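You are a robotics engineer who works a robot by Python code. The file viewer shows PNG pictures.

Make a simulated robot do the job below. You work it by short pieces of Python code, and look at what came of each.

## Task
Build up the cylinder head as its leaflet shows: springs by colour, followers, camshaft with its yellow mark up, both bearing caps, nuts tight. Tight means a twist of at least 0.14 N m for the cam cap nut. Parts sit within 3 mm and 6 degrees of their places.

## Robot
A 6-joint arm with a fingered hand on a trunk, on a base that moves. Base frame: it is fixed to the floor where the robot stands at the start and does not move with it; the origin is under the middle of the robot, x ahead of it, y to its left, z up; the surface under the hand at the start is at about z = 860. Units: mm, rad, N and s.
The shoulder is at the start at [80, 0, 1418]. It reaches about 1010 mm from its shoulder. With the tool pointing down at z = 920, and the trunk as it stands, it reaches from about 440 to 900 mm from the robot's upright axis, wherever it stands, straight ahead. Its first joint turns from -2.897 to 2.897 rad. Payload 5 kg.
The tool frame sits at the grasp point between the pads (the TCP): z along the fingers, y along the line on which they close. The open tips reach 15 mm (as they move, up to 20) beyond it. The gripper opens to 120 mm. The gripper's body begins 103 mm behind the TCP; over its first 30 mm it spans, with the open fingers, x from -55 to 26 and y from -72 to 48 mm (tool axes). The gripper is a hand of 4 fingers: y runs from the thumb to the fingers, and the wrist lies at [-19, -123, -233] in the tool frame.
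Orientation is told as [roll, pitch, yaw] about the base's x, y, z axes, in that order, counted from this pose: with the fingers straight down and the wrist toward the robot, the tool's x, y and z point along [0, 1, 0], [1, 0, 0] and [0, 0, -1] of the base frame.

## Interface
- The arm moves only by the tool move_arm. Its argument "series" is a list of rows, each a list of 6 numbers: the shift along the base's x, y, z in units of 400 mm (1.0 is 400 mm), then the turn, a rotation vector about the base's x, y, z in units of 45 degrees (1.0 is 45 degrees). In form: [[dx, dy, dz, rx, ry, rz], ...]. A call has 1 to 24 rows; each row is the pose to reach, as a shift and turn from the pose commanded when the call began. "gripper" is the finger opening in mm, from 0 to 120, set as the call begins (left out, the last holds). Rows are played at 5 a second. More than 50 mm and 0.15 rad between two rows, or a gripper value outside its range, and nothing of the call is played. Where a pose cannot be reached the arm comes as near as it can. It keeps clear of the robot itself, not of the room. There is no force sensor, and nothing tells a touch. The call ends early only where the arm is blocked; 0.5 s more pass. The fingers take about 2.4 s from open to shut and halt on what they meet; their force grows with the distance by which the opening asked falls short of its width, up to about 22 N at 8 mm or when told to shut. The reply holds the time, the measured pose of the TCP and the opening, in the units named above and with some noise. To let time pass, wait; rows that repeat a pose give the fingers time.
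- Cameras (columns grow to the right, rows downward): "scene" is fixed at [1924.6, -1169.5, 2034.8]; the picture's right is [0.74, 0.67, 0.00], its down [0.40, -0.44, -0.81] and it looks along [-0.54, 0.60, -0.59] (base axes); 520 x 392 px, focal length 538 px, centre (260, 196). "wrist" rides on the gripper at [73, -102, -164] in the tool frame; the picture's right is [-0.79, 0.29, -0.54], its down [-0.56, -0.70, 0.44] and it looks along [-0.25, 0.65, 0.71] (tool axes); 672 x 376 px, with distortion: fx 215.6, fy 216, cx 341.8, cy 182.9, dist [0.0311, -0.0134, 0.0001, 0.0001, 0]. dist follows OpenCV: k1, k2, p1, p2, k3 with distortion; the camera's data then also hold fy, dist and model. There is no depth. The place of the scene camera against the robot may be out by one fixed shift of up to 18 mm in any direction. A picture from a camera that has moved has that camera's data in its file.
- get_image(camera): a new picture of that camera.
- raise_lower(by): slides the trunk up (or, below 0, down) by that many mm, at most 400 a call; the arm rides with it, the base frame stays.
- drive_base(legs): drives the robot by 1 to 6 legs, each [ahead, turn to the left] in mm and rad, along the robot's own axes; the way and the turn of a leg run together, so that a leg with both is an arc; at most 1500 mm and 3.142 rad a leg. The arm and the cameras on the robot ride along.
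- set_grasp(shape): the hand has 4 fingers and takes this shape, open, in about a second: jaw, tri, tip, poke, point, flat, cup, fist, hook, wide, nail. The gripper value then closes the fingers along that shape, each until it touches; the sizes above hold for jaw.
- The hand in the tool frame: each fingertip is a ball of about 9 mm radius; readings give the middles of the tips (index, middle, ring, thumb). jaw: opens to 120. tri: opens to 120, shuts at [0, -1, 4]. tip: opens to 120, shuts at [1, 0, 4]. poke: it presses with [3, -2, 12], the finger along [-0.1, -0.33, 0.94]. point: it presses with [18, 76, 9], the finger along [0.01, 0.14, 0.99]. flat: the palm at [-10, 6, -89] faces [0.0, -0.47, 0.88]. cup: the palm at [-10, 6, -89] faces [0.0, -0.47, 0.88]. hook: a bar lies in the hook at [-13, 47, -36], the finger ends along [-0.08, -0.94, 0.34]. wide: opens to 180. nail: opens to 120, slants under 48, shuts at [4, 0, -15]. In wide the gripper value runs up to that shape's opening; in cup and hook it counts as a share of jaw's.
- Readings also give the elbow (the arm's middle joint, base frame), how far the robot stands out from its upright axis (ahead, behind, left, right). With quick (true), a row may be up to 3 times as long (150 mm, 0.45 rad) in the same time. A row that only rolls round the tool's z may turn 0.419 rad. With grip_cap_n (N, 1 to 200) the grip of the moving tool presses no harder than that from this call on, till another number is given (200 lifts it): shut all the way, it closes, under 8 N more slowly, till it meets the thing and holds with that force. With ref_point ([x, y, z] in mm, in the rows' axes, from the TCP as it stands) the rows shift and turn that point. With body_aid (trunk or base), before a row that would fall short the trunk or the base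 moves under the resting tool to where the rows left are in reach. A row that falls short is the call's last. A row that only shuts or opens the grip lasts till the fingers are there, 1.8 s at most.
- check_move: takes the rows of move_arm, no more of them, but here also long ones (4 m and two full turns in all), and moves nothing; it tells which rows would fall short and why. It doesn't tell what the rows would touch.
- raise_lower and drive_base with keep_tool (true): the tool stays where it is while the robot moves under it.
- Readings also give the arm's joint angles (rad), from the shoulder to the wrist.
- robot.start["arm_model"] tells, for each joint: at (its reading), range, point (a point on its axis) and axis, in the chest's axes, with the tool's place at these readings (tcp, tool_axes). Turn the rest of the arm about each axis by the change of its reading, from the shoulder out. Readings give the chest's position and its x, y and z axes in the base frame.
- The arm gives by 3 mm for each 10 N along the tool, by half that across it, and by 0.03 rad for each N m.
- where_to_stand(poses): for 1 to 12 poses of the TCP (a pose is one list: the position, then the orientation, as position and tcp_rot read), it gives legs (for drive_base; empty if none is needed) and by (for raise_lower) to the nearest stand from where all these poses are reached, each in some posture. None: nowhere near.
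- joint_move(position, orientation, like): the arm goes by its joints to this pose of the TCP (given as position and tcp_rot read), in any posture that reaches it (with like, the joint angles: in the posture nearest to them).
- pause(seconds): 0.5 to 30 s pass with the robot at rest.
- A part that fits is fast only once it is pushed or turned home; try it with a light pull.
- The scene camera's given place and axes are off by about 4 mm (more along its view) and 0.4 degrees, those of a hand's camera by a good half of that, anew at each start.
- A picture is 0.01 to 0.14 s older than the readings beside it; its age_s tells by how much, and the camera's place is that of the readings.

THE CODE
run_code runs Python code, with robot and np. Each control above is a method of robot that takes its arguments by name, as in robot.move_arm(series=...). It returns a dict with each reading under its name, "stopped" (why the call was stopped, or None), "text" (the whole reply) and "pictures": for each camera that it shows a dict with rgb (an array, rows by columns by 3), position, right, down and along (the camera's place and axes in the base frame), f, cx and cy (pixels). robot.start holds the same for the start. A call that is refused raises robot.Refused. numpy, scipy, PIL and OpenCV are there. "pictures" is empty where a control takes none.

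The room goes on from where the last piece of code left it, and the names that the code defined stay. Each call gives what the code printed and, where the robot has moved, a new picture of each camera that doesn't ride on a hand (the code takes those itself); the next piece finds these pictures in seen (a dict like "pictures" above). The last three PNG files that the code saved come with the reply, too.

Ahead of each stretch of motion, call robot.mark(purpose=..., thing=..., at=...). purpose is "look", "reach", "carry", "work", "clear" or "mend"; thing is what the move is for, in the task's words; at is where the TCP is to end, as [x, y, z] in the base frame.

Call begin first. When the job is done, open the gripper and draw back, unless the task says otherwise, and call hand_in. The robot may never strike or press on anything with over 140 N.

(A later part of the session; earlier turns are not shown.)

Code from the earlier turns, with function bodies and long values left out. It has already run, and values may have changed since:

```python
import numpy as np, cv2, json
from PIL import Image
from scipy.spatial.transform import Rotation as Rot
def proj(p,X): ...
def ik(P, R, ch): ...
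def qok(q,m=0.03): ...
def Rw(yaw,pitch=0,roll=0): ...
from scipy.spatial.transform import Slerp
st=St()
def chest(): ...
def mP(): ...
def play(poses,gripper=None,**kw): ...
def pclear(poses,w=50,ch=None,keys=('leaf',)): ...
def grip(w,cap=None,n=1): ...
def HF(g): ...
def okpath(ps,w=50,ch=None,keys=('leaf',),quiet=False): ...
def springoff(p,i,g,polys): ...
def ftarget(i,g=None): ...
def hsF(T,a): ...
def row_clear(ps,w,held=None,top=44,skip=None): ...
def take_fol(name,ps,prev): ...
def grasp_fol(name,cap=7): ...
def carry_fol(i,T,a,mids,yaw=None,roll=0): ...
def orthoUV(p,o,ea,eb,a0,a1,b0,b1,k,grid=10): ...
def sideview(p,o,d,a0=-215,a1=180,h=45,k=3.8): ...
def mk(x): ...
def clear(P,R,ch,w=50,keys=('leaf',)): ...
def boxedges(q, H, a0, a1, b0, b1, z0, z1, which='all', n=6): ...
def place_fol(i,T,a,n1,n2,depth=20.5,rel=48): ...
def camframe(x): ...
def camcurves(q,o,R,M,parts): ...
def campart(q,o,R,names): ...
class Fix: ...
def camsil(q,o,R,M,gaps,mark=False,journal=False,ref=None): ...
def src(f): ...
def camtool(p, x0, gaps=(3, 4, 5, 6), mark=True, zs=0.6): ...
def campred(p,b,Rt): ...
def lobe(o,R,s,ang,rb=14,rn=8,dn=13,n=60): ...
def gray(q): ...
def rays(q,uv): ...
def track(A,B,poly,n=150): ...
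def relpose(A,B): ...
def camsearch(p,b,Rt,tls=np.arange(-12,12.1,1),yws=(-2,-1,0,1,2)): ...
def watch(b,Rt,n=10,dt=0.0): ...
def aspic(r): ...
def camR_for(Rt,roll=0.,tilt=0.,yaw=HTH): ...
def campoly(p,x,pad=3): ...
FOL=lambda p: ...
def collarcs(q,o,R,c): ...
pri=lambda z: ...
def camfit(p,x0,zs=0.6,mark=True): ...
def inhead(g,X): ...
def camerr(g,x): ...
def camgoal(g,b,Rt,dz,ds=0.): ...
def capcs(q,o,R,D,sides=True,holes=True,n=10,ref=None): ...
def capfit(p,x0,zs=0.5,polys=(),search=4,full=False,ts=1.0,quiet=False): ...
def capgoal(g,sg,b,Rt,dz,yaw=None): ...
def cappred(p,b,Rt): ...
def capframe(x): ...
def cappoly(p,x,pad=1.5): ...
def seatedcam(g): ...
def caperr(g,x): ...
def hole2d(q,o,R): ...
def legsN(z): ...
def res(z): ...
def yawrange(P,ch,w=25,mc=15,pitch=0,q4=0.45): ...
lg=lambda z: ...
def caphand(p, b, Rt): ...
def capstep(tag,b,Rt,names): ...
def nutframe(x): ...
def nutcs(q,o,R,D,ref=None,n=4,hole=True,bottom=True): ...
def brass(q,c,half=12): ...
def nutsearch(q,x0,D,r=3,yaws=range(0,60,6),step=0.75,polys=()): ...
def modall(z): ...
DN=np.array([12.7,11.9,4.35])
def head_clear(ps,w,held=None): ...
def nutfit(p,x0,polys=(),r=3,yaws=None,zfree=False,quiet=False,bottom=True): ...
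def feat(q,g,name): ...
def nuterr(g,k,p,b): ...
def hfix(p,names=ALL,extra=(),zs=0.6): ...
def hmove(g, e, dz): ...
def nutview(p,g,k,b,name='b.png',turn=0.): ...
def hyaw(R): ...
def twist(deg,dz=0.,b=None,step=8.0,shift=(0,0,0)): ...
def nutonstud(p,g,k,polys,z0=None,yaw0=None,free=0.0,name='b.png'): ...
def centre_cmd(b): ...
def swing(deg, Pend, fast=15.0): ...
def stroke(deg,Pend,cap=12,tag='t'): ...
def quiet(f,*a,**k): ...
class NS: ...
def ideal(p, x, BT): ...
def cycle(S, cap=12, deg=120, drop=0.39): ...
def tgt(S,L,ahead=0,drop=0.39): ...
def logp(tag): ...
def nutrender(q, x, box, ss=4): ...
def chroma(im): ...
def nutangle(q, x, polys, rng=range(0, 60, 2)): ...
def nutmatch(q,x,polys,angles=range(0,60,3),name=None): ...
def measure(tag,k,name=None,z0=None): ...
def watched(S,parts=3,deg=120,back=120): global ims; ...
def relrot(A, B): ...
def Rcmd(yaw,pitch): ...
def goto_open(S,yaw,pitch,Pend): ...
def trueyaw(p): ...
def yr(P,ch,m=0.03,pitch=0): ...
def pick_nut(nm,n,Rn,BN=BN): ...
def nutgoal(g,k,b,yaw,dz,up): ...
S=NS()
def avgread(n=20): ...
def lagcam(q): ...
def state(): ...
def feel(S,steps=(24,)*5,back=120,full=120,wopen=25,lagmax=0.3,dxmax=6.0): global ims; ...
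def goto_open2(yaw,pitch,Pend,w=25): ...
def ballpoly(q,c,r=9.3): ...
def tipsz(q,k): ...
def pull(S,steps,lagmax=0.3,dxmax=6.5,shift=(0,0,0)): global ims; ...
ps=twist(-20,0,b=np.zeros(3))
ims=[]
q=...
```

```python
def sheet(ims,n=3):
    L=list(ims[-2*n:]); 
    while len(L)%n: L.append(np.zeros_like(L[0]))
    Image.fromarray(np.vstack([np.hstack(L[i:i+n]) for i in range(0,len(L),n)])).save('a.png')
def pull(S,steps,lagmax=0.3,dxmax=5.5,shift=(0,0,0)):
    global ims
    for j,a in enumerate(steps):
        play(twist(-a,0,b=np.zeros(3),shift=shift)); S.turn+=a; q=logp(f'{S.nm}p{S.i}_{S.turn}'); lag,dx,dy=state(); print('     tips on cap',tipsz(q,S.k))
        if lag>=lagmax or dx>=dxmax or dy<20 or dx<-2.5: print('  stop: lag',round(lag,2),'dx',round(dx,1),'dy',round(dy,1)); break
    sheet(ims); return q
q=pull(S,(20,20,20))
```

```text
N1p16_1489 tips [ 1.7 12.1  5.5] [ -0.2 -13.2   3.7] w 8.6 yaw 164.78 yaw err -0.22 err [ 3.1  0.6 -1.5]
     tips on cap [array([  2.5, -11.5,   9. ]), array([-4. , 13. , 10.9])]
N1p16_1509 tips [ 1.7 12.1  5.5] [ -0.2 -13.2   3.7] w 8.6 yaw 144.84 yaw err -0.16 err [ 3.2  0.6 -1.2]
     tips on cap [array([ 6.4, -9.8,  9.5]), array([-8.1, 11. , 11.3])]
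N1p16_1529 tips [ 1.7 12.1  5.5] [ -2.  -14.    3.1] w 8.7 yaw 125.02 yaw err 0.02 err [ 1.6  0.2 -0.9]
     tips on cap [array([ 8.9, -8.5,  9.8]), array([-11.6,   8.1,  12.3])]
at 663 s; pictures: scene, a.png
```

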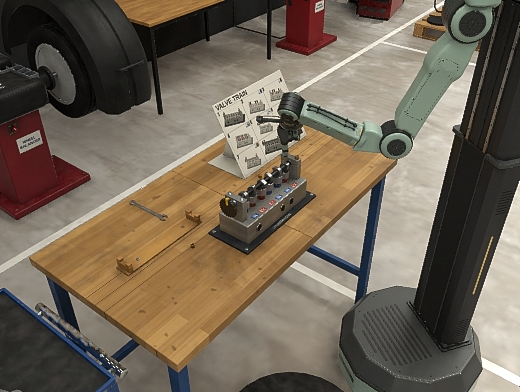

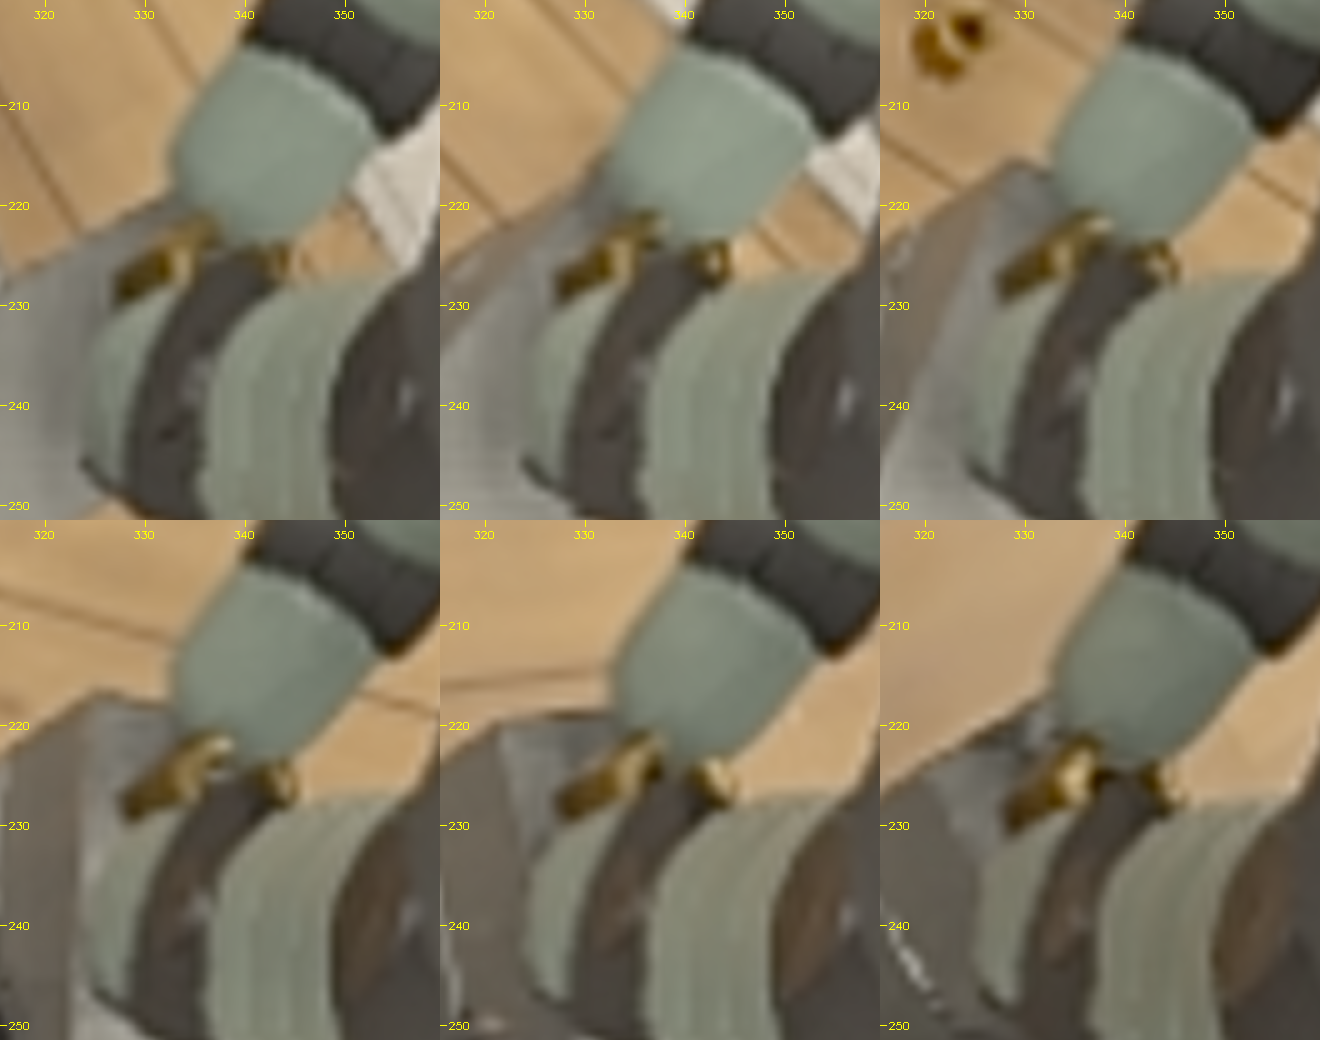

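```python
A=st.pics[-1]; grip(25); p,g,x,b,d=measure('N1o16',S.k,name='b.png'); print('spring-back',relrot(A,p)[1].round(2))
play(swing(120,np.array([916.1,86.1,1041.2]))); p,g,x,b,d=measure('N1s17',S.k); S.i=17; print('lag',state())
ims=[]; grip(0,cap=14); q=logp('N1c17'); print('     tips on cap',tipsz(q,S.k))
if 0<state()[1]<5: q=pull(S,(15,15,20,20),dxmax=5.5)
```

```text
N1o16: gap 0.18 top z 1037.18 angle 23.4 tool [-0.7   0.2   2.92] in hand 18.2 TCP over cap 15.0
spring-back [-0.04 -0.23 -0.19]
  N1s17: gap -0.50 top z 1037.02 angle 22.4 tool [ 0.13 -0.77  3.48] in hand 17.3 TCP over cap 14.9
lag (np.float64(0.06466629675676927), np.float64(1.0), np.float64(44.5))
N1c17 tips [ 3.2 11.9  5.4] [ -1.4 -15.4   2.7] w 10.3 yaw 244.95 yaw err -0.05 err [ 1.6  0.3 -1.1]
     tips on cap [array([-12.3,  -3.4,   9.3]), array([13.8,  5.9, 11.9])]
N1p17_1544 tips [ 2.  11.3  5.6] [ -0.3 -15.8   3.5] w 8.9 yaw 230.0 yaw err -0.0 err [ 2.1  0.1 -0.7]
     tips on cap [array([-10.2,  -6.5,   9.2]), array([10.9, 10.7, 11.4])]
N1p17_1559 tips [ 1.8 11.7  4.3] [  2.  -14.2   2.9] w 10.1 yaw 214.98 yaw err -0.02 err [ 2.6 -1.6 -0.5]
     tips on cap [array([-9.7, -8.8, 11.5]), array([ 3.5, 13.5, 13. ])]
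N1p17_1579 tips [3.8 9.1 4.9] [  0.7 -13.7   3.1] w 8.7 yaw 195.1 yaw err 0.1 err [ 2.  -3.2 -1.3]
     tips on cap [array([-9.6, -7.9, 10.3]), array([-2.1, 13.9, 12. ])]
N1p17_1599 tips [3.3 7.6 3.9] [ 5.1 -9.1  2.1] w 6.2 yaw 174.92 yaw err -0.08 err [-0.7 -4.7  2.9]
     tips on cap [array([ -7.3, -10.7,  14.8]), array([-11.7,   5.6,  16.5])]
  stop: lag -0.08 dx -1.8 dy 16.7
at 674 s; pictures: scene, b.png, a.png
```

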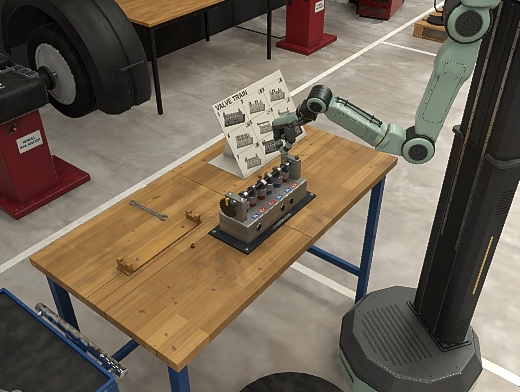

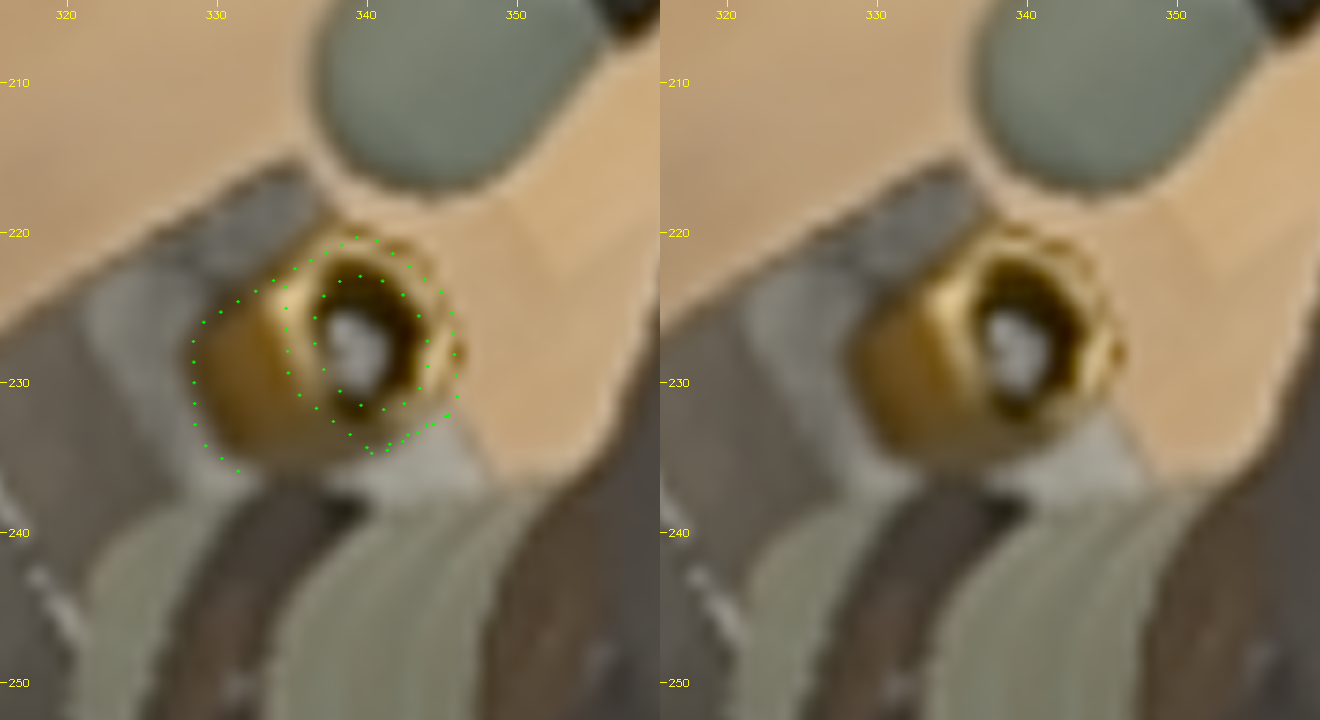

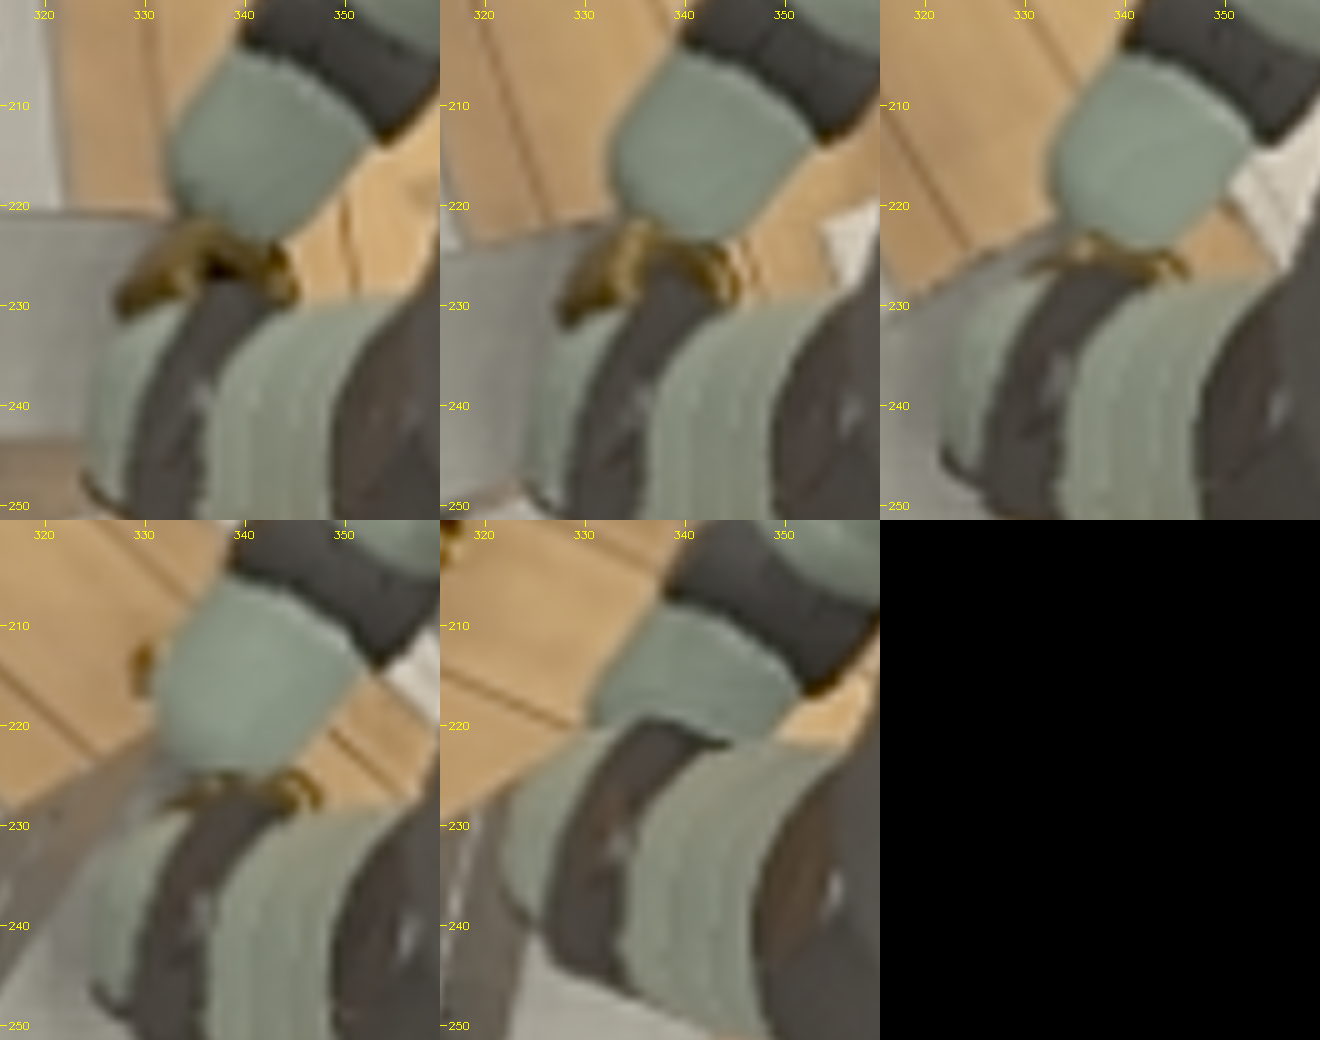

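```python
grip(25); print(state()); p,g,x,b,d=measure('N1o17',S.k,name='b.png')
```

```text
(np.float64(-0.018689367046675898), np.float64(1.6), np.float64(45.900000000000006))
  N1o17: gap -0.96 top z 1035.85 angle 6.5 tool [-0.59 -0.06  3.95] in hand 11.5 TCP over cap 14.9
at 676 s; pictures: scene, b.png
```

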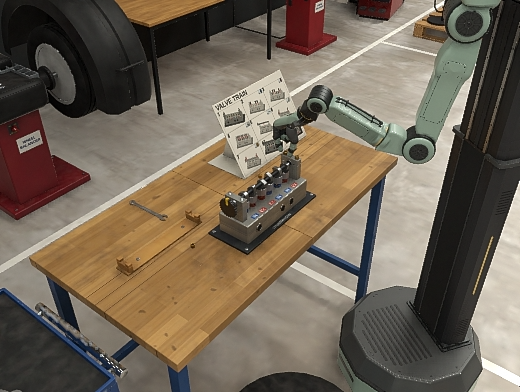

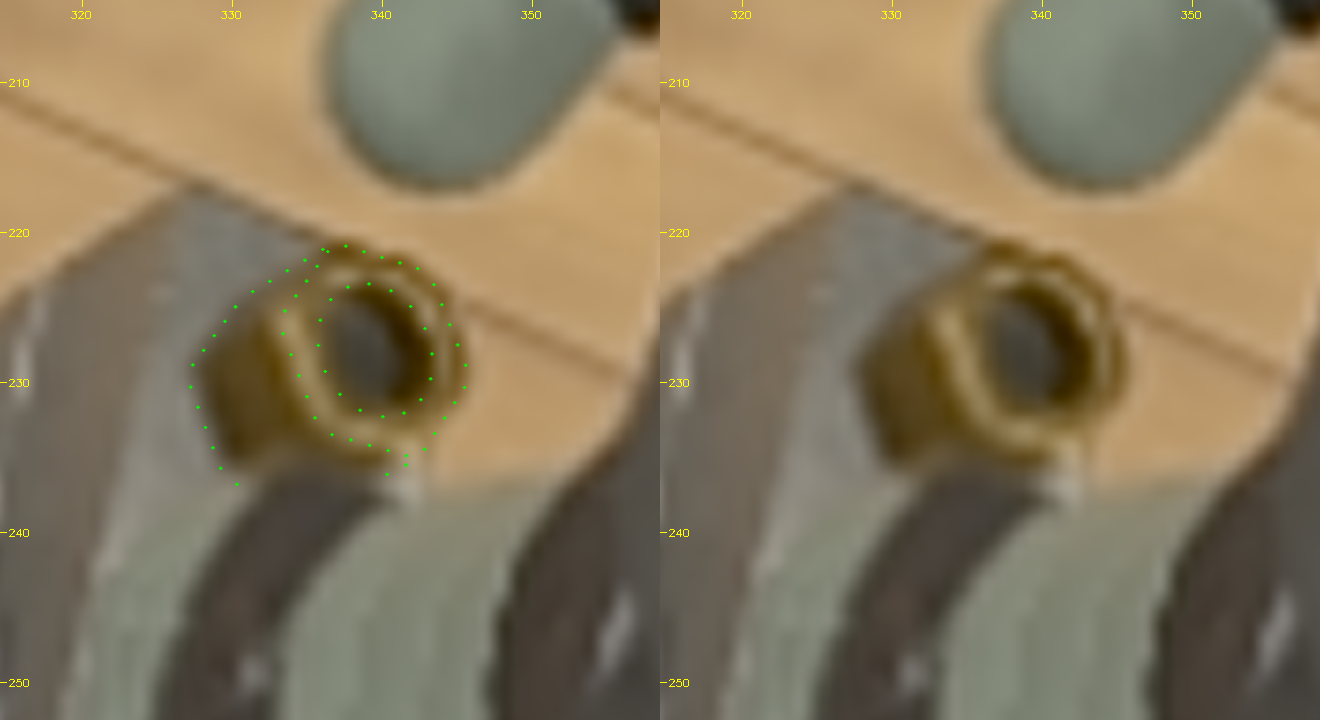

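```python
S.turn=1535
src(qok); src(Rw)
for yaw in (285,288,291,294,297):
    print(yaw,[ (pit,rol,round(ik(np.array([916.2,86,1039.5]),Rw(yaw,pit,rol),chest())[5],2)) for pit in (0,-4) for rol in (-4,0,4)])
for q_ in st.pics:
    if q_['tag'][:3] in ('N1s',) and q_['tag'][3:].isdigit(): 
        gg=quiet(hfix,q_); X=HF(gg)(150,-24,79.4+DN[1]); print(q_['tag'],round(hyaw(q_['cR'])),(ideal(q_,np.r_[X,0],np.array([0.5,-0.7,1.6]))).round(1))
```

```text
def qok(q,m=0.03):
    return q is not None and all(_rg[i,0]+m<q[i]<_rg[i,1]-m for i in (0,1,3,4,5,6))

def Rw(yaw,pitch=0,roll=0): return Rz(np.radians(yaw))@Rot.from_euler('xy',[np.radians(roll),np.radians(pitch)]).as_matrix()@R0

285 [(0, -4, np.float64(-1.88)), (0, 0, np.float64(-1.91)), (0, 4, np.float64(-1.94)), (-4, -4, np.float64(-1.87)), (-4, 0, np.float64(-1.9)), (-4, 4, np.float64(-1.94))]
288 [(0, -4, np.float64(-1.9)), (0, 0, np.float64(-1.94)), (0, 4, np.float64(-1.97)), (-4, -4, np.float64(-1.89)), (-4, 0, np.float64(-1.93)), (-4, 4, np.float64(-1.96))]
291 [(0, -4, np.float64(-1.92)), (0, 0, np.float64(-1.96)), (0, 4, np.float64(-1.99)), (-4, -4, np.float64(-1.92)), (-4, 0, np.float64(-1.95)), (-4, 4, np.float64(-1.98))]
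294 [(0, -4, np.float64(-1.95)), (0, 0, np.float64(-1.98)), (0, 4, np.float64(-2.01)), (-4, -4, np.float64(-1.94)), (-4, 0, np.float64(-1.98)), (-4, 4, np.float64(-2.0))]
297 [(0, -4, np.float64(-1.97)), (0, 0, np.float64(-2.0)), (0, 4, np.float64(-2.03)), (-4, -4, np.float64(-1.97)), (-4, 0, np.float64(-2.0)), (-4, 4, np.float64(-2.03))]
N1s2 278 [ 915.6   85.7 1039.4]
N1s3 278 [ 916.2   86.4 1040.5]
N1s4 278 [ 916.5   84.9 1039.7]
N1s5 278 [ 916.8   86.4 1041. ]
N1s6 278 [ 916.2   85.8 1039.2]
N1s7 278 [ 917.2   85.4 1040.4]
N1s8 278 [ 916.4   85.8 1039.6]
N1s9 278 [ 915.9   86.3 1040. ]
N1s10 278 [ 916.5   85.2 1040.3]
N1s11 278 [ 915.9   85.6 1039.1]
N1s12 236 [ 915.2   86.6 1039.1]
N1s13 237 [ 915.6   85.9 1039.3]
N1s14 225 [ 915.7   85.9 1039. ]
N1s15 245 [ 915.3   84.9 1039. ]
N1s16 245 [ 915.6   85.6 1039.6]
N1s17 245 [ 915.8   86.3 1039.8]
at 676 s; pictures: none, as the robot has not moved
```

```python
def swing_to(yaw,pitch,Pend,deg=None,w=25,roll=0):
    deg=(yaw-hyaw(st.R)+180)%360-180 if deg is None else deg; Pend=np.array(Pend,float); z0=st.P[2]
    ps=swing(deg,np.r_[Pend[:2],z0]); Rf=Rw(yaw,pitch,roll); D=Rot.from_matrix(Rf@ps[-1][1].T).as_rotvec()
    def mod(i,f): ps[i]=(np.r_[ps[i][0][:2],z0+(Pend[2]-z0)*f],Rot.from_rotvec(D*f).as_matrix()@ps[i][1])
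    if abs(D).max()>0.01 or abs(Pend[2]-z0)>0.6:
        # keep each row inside the turn limit
        mod(-1,0.55); ps.append((Pend,Rf))
    else: mod(-2,0.5); mod(-1,1)
    assert min(pclear(ps,w))>0 and all(qok(ik(a,b_,chest())) for a,b_ in ps); return play(ps)
robot.mark(purpose='work',thing='cam cap nut',at=[916.4,85.7,1040.0])
swing_to(291,-4,[916.4,85.7,1040.0]); p,g,x,b,d=measure('N1s18',S.k,name='b.png'); S.i=18; print('lag',state(),tipsz(p,S.k))
```

```text
N1s18: gap -0.41 top z 1036.65 angle 10.6 tool [ 0.32 -0.11  1.95] in hand 19.6 TCP over cap 13.4
lag (np.float64(0.015881466248856668), np.float64(1.6), np.float64(45.900000000000006)) [array([-21. ,   7.8,   9.1]), array([22.4, -7.2,  7.7])]
at 679 s; pictures: scene, b.png
```

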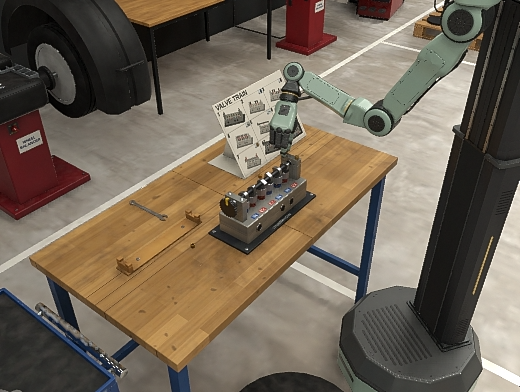

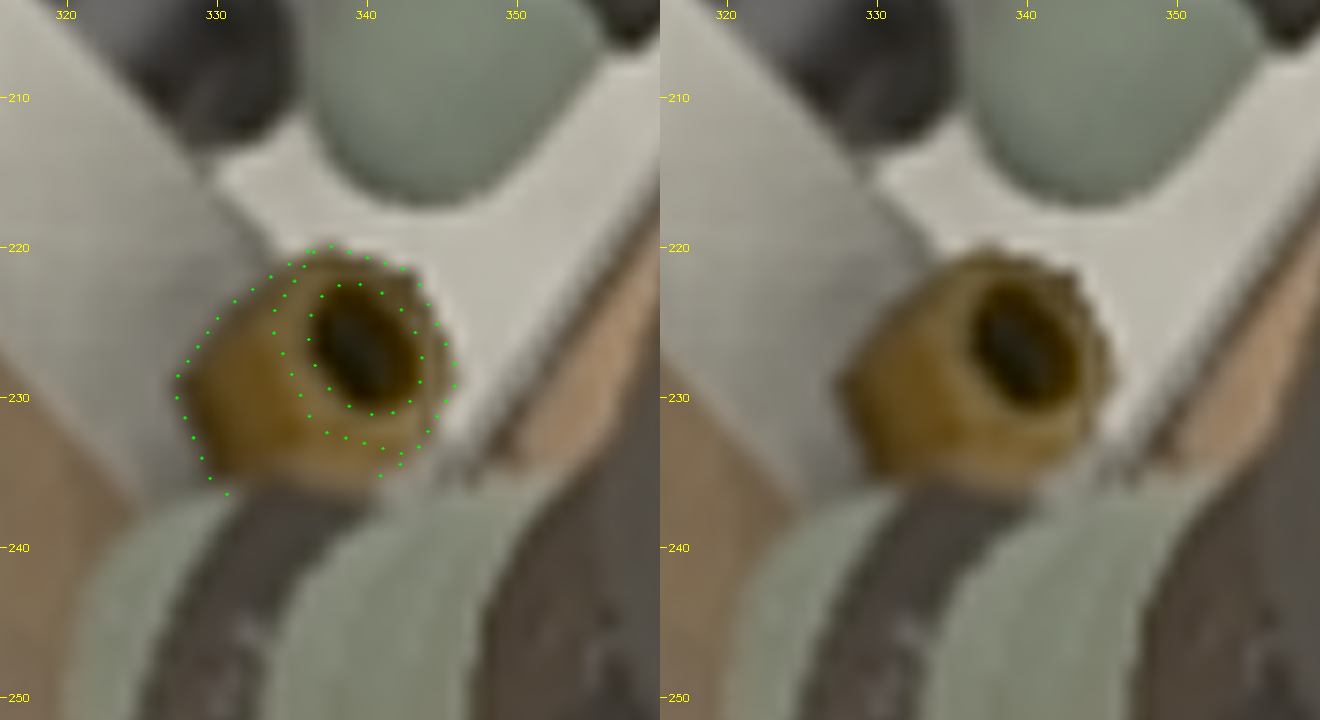

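```python
ims=[]; grip(0,cap=200); q=logp('N1c18'); print('     tips on cap',tipsz(q,S.k))
q=pull(S,(10,10),lagmax=0.4,dxmax=8,shift=(-0.15,0,-0.05))
```

```text
N1c18 tips [ 2.4 12.2  5. ] [ -1.7 -15.7   3.7] w 7.1 yaw 290.96 yaw err -0.04 err [ 2.2  0.7 -1.7]
     tips on cap [array([-11.5,   5.7,   9.1]), array([14. , -6.4,  8.7])]
N1p18_1545 tips [ 6.5 11.   5.7] [ -2.  -13.9   3.3] w 7.7 yaw 281.16 yaw err 0.16 err [ 2.   0.9 -1.5]
     tips on cap [array([-10.5,   7.1,   8.2]), array([13.3, -4.4,  8.9])]
  stop: lag 0.16 dx 8.5 dy 24.9
at 682 s; pictures: scene, a.png
```

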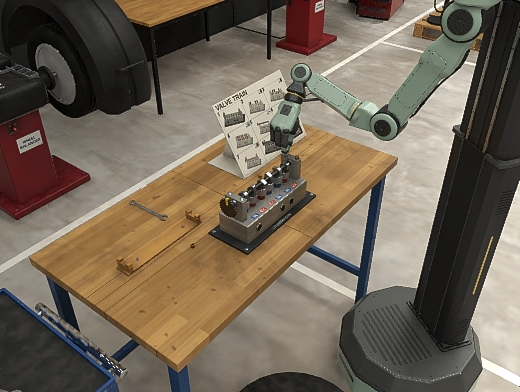

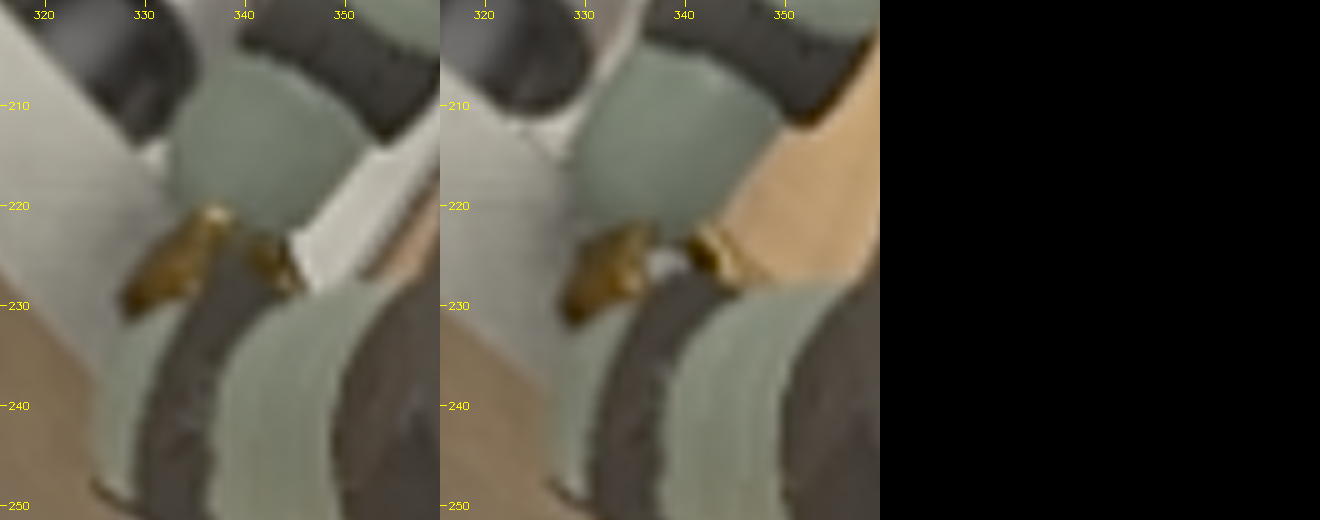

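```python
q=pull(S,(8,),lagmax=0.4,dxmax=12,shift=(-0.1,0,0.2))
```

```text
N1p18_1553 tips [ 5.9 10.6  3.8] [ -1.6 -14.    3.7] w 7.8 yaw 273.03 yaw err 0.03 err [ 2.5  0.9 -1.9]
     tips on cap [array([-10.6,   5.4,  10.3]), array([14. , -1.7,  8.7])]
at 683 s; pictures: scene, a.png
```

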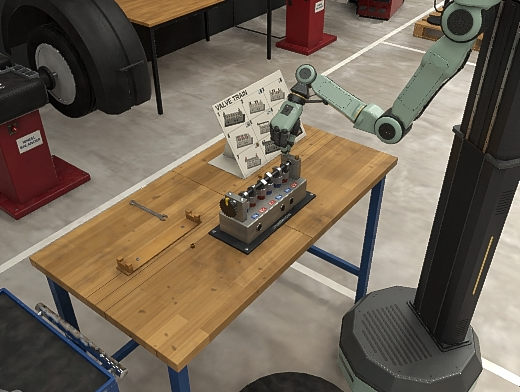

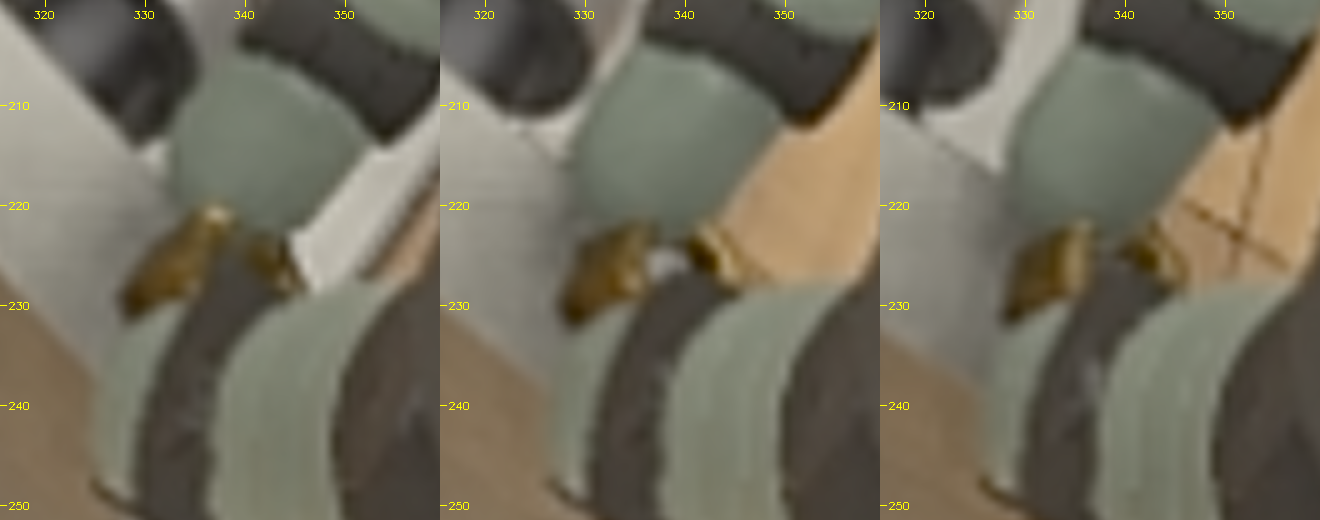

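```python
print([(q['id'],q['tag']) for q in st.pics[:118]])
SP=np.array([620,-320,862.])
best=[]
for q in st.pics:
    if 'position' in q:
        c=np.array(q['position']); v=SP-c
        if v@np.array(q['along'])>0:
            u=proj(q,SP)[0]
            if 30<u[0]<640 and 20<u[1]<356: best.append((round(np.linalg.norm(v)),q['id'],q['tag'],u.round()))
print(sorted(best,key=lambda a:a[0])[:10])
```

```text
[(0, 'start'), (1, 'B1hover'), (2, 'B1at'), (3, 'B1held'), (4, 'B1up'), (5, 'turn'), (6, 'arc'), (7, 'K'), (8, 'v1hover'), (9, 'v1low'), (10, 'v1down'), (11, 'v1rel'), (12, 'B2hover'), (13, 'B2held'), (14, 'v4hover'), (15, 'v4low'), (16, 'v4down'), (17, 'v4rel'), (18, 'B3hover'), (19, 'B3held'), (20, 'v5hover'), (21, 'v5low'), (22, 'v5down'), (23, 'v5rel'), (24, 'R3hover'), (25, 'R3held'), (26, 'v6hover'), (27, 'v6low'), (28, 'v6down'), (29, 'v6rel'), (30, 'R1hover'), (31, 'R1held'), (32, 'v3hover'), (33, 'v3low'), (34, 'v3down'), (35, 'v3rel'), (36, 'R2hover'), (37, 'R2held'), (38, 'v2hover'), (39, 'v2low'), (40, 'v2down'), (41, 'v2rel'), (42, 'F5hover'), (43, 'F5at'), (44, 'F5held'), (45, 'f1hover'), (46, 'f1low'), (47, 'f1down'), (48, 'f1rel'), (49, 'F6hover'), (50, 'F6held'), (51, 'f2hover'), (52, 'f2low'), (53, 'f2down'), (54, 'f2rel'), (55, 'F4hover'), (56, 'F4held'), (57, 'f3hover'), (58, 'f3low'), (59, 'f3down'), (60, 'f3rel'), (61, 'F1hover'), (62, 'F1held'), (63, 'f4hover'), (64, 'f4low'), (65, 'f4down'), (66, 'f4rel'), (67, 'F2hover'), (68, 'F2held'), (69, 'f5hover'), (70, 'f5low'), (71, 'f5down'), (72, 'f5rel'), (73, 'side'), (74, 'N'), (75, 'F3hover'), (76, 'F3held'), (77, 'f6hover'), (78, 'f6low'), (79, 'f6down'), (80, 'f6rel'), (81, 'camhover'), (82, 'campre'), (83, 'camheld'), (84, 'camheld2'), (85, 'camlift'), (86, 'camlift2'), (87, 'camback'), (88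, 'campre2'), (89, 'camheld3'), (90, 'camlift3'), (91, 'camback2'), (92, 'camback3'), (93, 'campre3'), (94, 'camheld4'), (95, 'camlift4'), (96, 'camlift5'), (97, 'camover'), (98, 'camlow'), (99, 'camlow2'), (100, 'camseat'), (101, 'camrel'), (102, 'C1hover'), (103, 'C1at'), (104, 'C1held'), (105, 'C1over'), (106, 'C1low'), (107, 'C1in'), (108, 'C1down'), (109, 'C1done'), (110, 'K2'), (111, 'C2hover'), (112, 'C2at'), (113, 'C2held'), (114, 'C2over'), (115, 'C2low'), (116, 'C2in'), (117, 'C2down')]
[(258, 76, 'F3held', array([394., 289.])), (276, 37, 'R2held', array([131.,  82.])), (290, 75, 'F3hover', array([373., 287.])), (309, 36, 'R2hover', array([134., 122.])), (309, 62, 'F1held', array([216.,  55.])), (334, 61, 'F1hover', array([215.,  79.])), (463, 106, 'C1low', array([380.,  69.])), (468, 105, 'C1over', array([335., 205.])), (481, 12, 'B2hover', array([482., 339.])), (506, 43, 'F5at', array([433., 139.]))]
at 683 s; pictures: none, as the robot has not moved
```

```python
def rect(q,o,ax,ay,w,h,s):
    xs=np.arange(-w/2,w/2,1/s); ys=np.arange(h/2,-h/2,-1/s); X=o+xs[None,:,None]*ax+ys[:,None,None]*ay
    u=proj(q,X.reshape(-1,3)).reshape(len(ys),len(xs),2).astype(np.float32); return cv2.remap(q['rgb'],u[...,0],u[...,1],cv2.INTER_CUBIC)
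outs=[rect(st.pics[i],np.array([620,-320,864.]),np.array([1.,0,0]),np.array([0,1.,0]),220,160,3) for i in (37,36,62,61)]
im=np.vstack([np.hstack(outs[:2]),np.hstack(outs[2:])]); Image.fromarray(im).save('a.png')
import os; print([f for f in os.listdir('.') if f.endswith('.png')])
Image.fromarray(cv2.resize(st.pics[-25]['rgb'],None,fx=2,fy=2,interpolation=cv2.INTER_CUBIC)).save('b.png')
```

```text
['a.png', 'c.png', 's.png', 'w.png', 'b.png']
at 683 s; pictures: a.png, b.png
```

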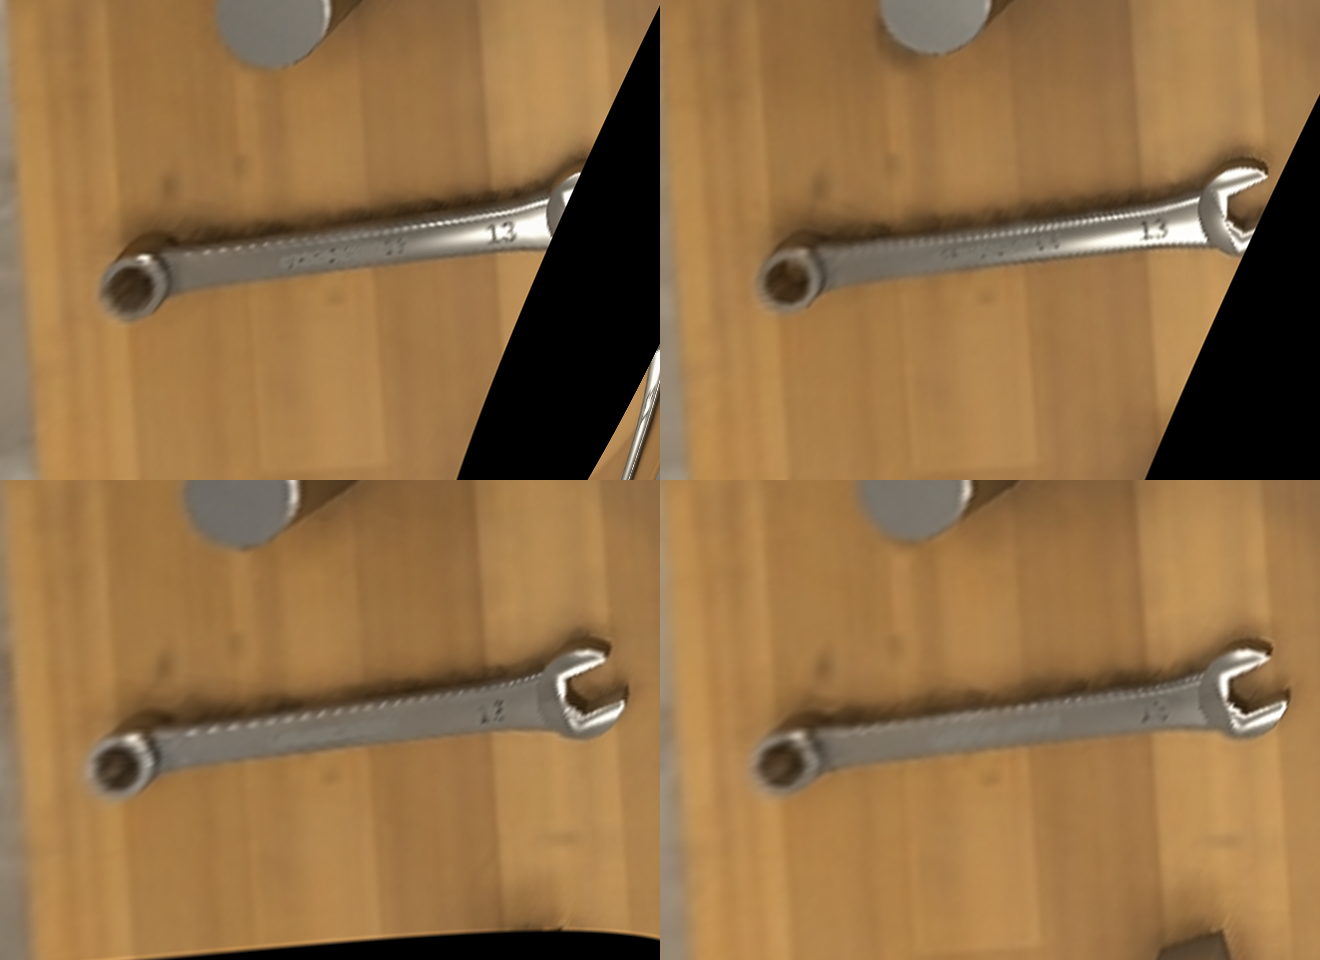

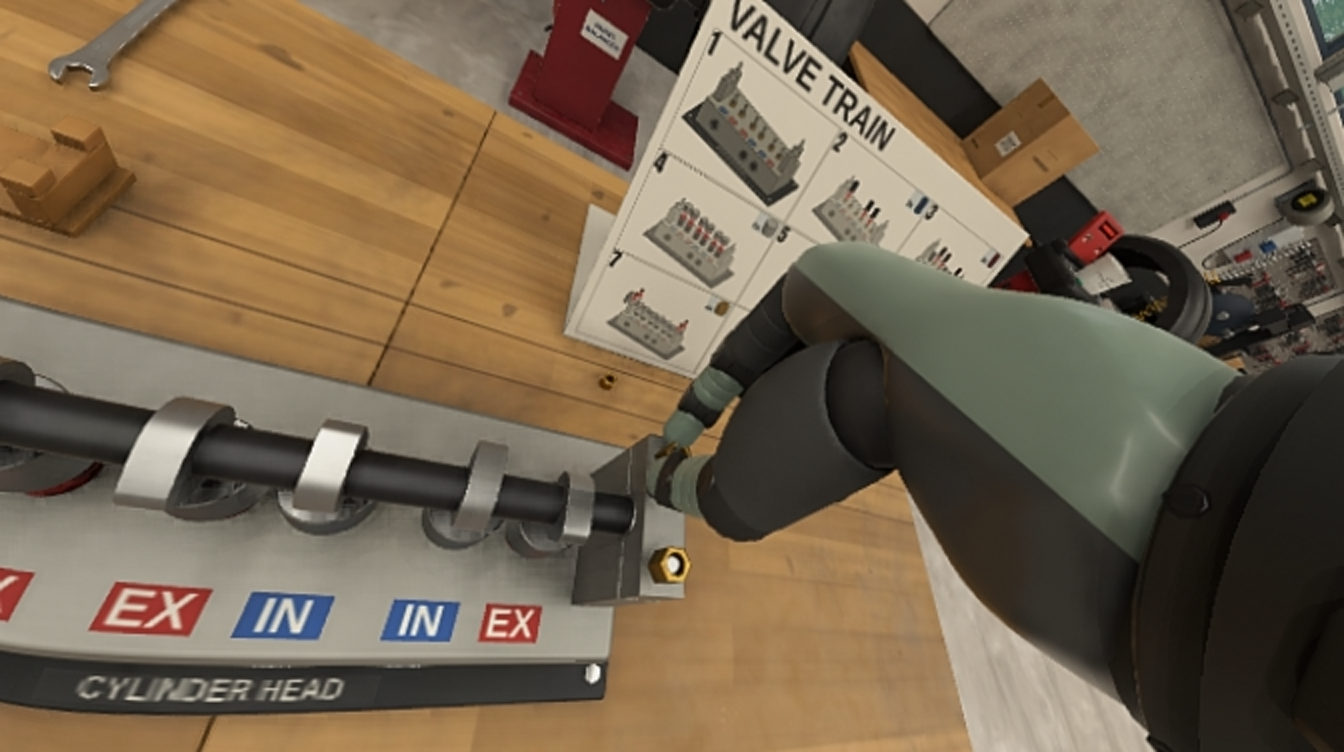

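```python
sh=-2.0*st.R[:,0]; sh[2]=0.1
q=pull(S,(5,),lagmax=0.4,dxmax=12,shift=sh)
```

```text
N1p18_1558 tips [4.9 7.2 4.4] [  7.  -11.5   3.2] w 6.2 yaw 268.04 yaw err 0.04 err [ 7.3  0.7 -3.3]
     tips on cap [array([-9. ,  7.2,  8.5]), array([ 9.4, 11.2,  8.5])]
  stop: lag 0.04 dx -2.1 dy 18.7
at 683 s; pictures: scene, a.png
```

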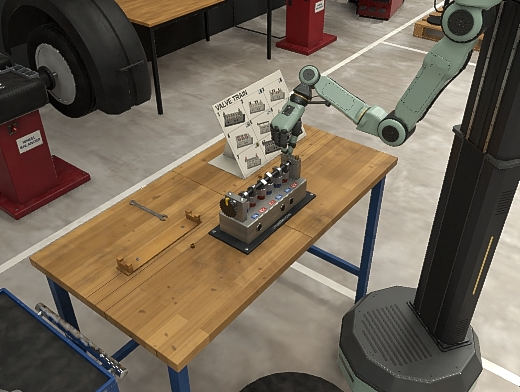

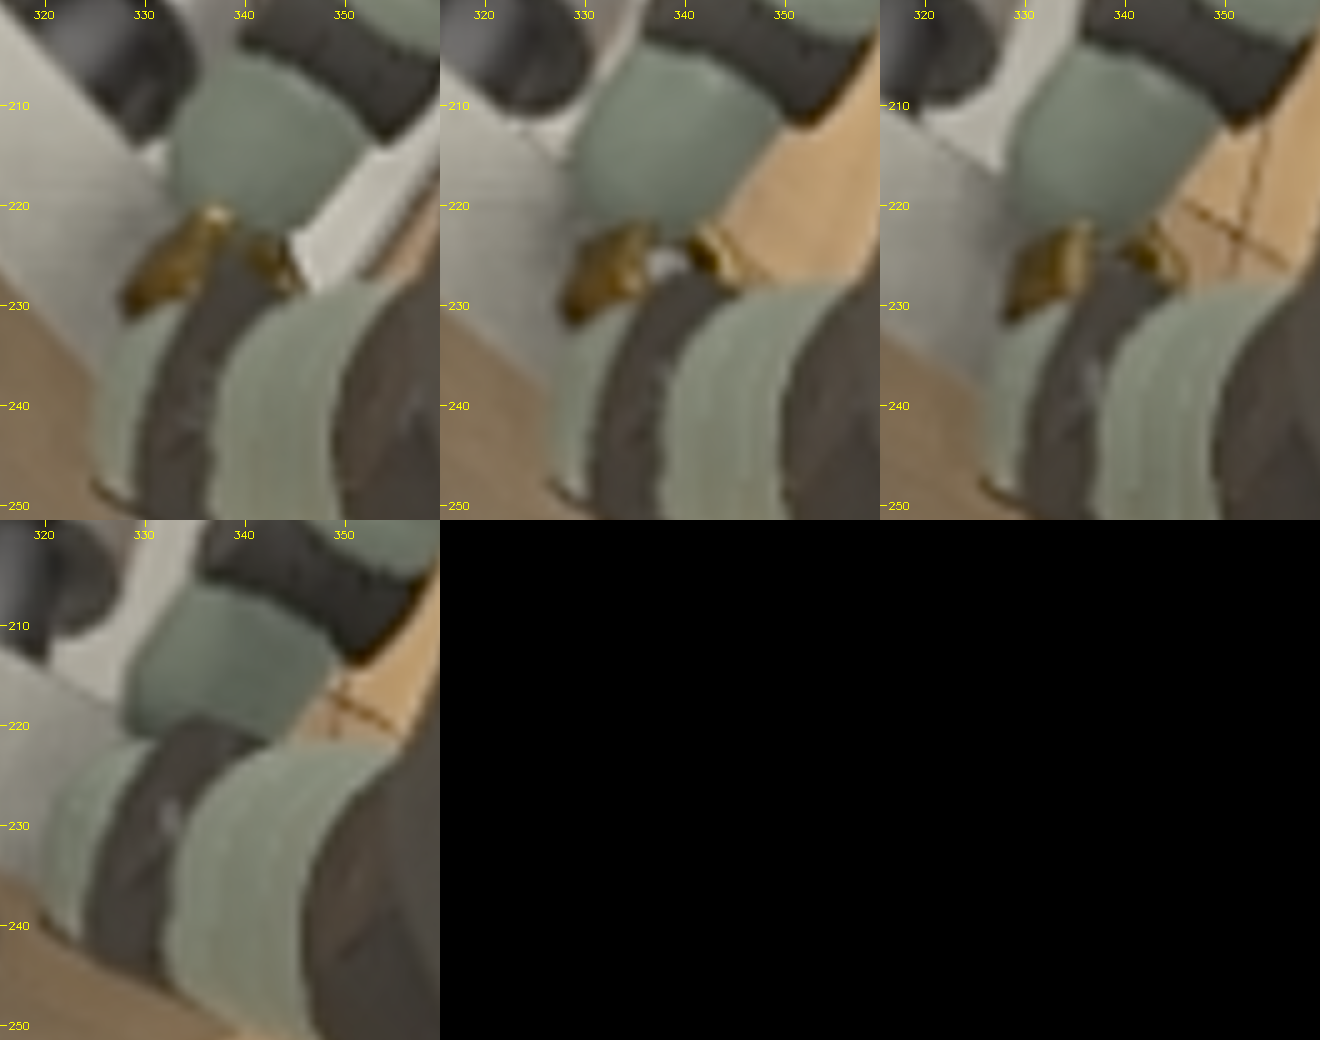

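```python
grip(25); print(state(), mP()-st.P); p,g,x,b,d=measure('N1o18',S.k,name='b.png')
```

```text
(np.float64(-0.13161345703639427), np.float64(0.6000000000000001), np.float64(45.1)) [ 1.85  0.2  -1.65]
  N1o18: gap -0.82 top z 1036.27 angle 7.8 tool [ 2.14 -1.05  2.27] in hand -20.0 TCP over cap 13.4
at 685 s; pictures: scene, b.png
```

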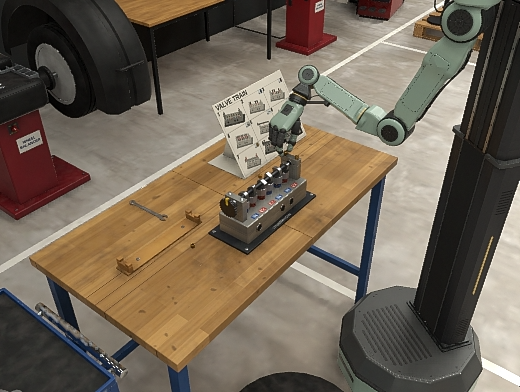

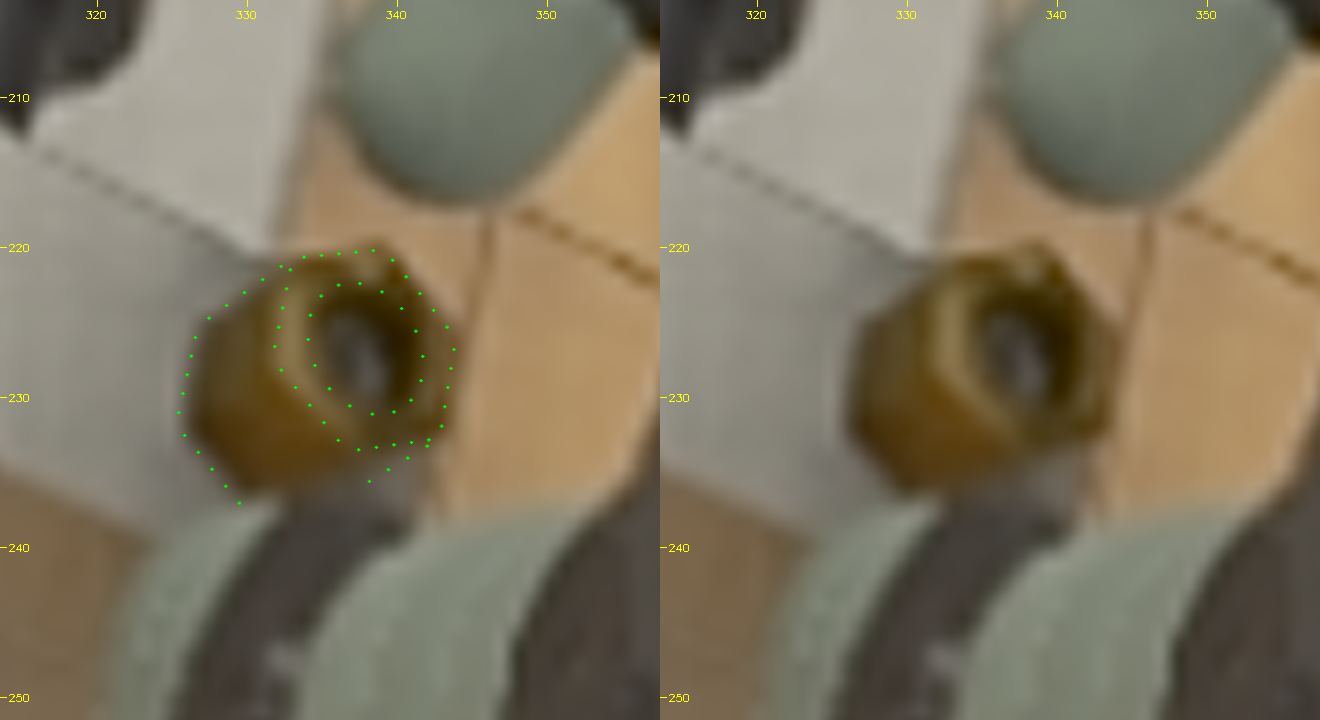

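```python
Rt=Rw(298,-2,-6); Pt=np.array([916.4,85.7,1041.3])-1.0*np.r_[Rt[:2,0],0]
print(ik(Pt,Rt,chest()).round(2))
sl=Slerp([0,1],Rot.from_matrix([st.R,Rt])); P0=st.P.copy()
ps=[(P0+(Pt-P0)*min(1,t*1.3),sl(t).as_matrix()) for t in (0.12,0.36,0.62,0.87,1.0)]
okpath(ps,25); robot.mark(purpose='work',thing='cam cap nut',at=[float(v) for v in Pt])
play(ps); p,g,x,b,d=measure('N1s19',S.k,name='b.png'); S.i=19; print('lag',state(),tipsz(p,S.k), hyaw(st.R))
```

```text
[ 0.9   0.38  0.    1.53  0.74 -1.96 -1.67]
rows 5 clear 99 q4min 1.53 q6min -1.96 maxdq 0.12
  N1s19: gap 0.30 top z 1037.32 angle 10.9 tool [ 1.75 -0.66  2.9 ] in hand 12.9 TCP over cap 15.3
lag (np.float64(-0.051329212668179025), np.float64(1.2), np.float64(43.8)) [array([-20.5,   8. ,  10.8]), array([ 19.2, -10.6,  11.5])] 298.0
at 687 s; pictures: scene, b.png
```

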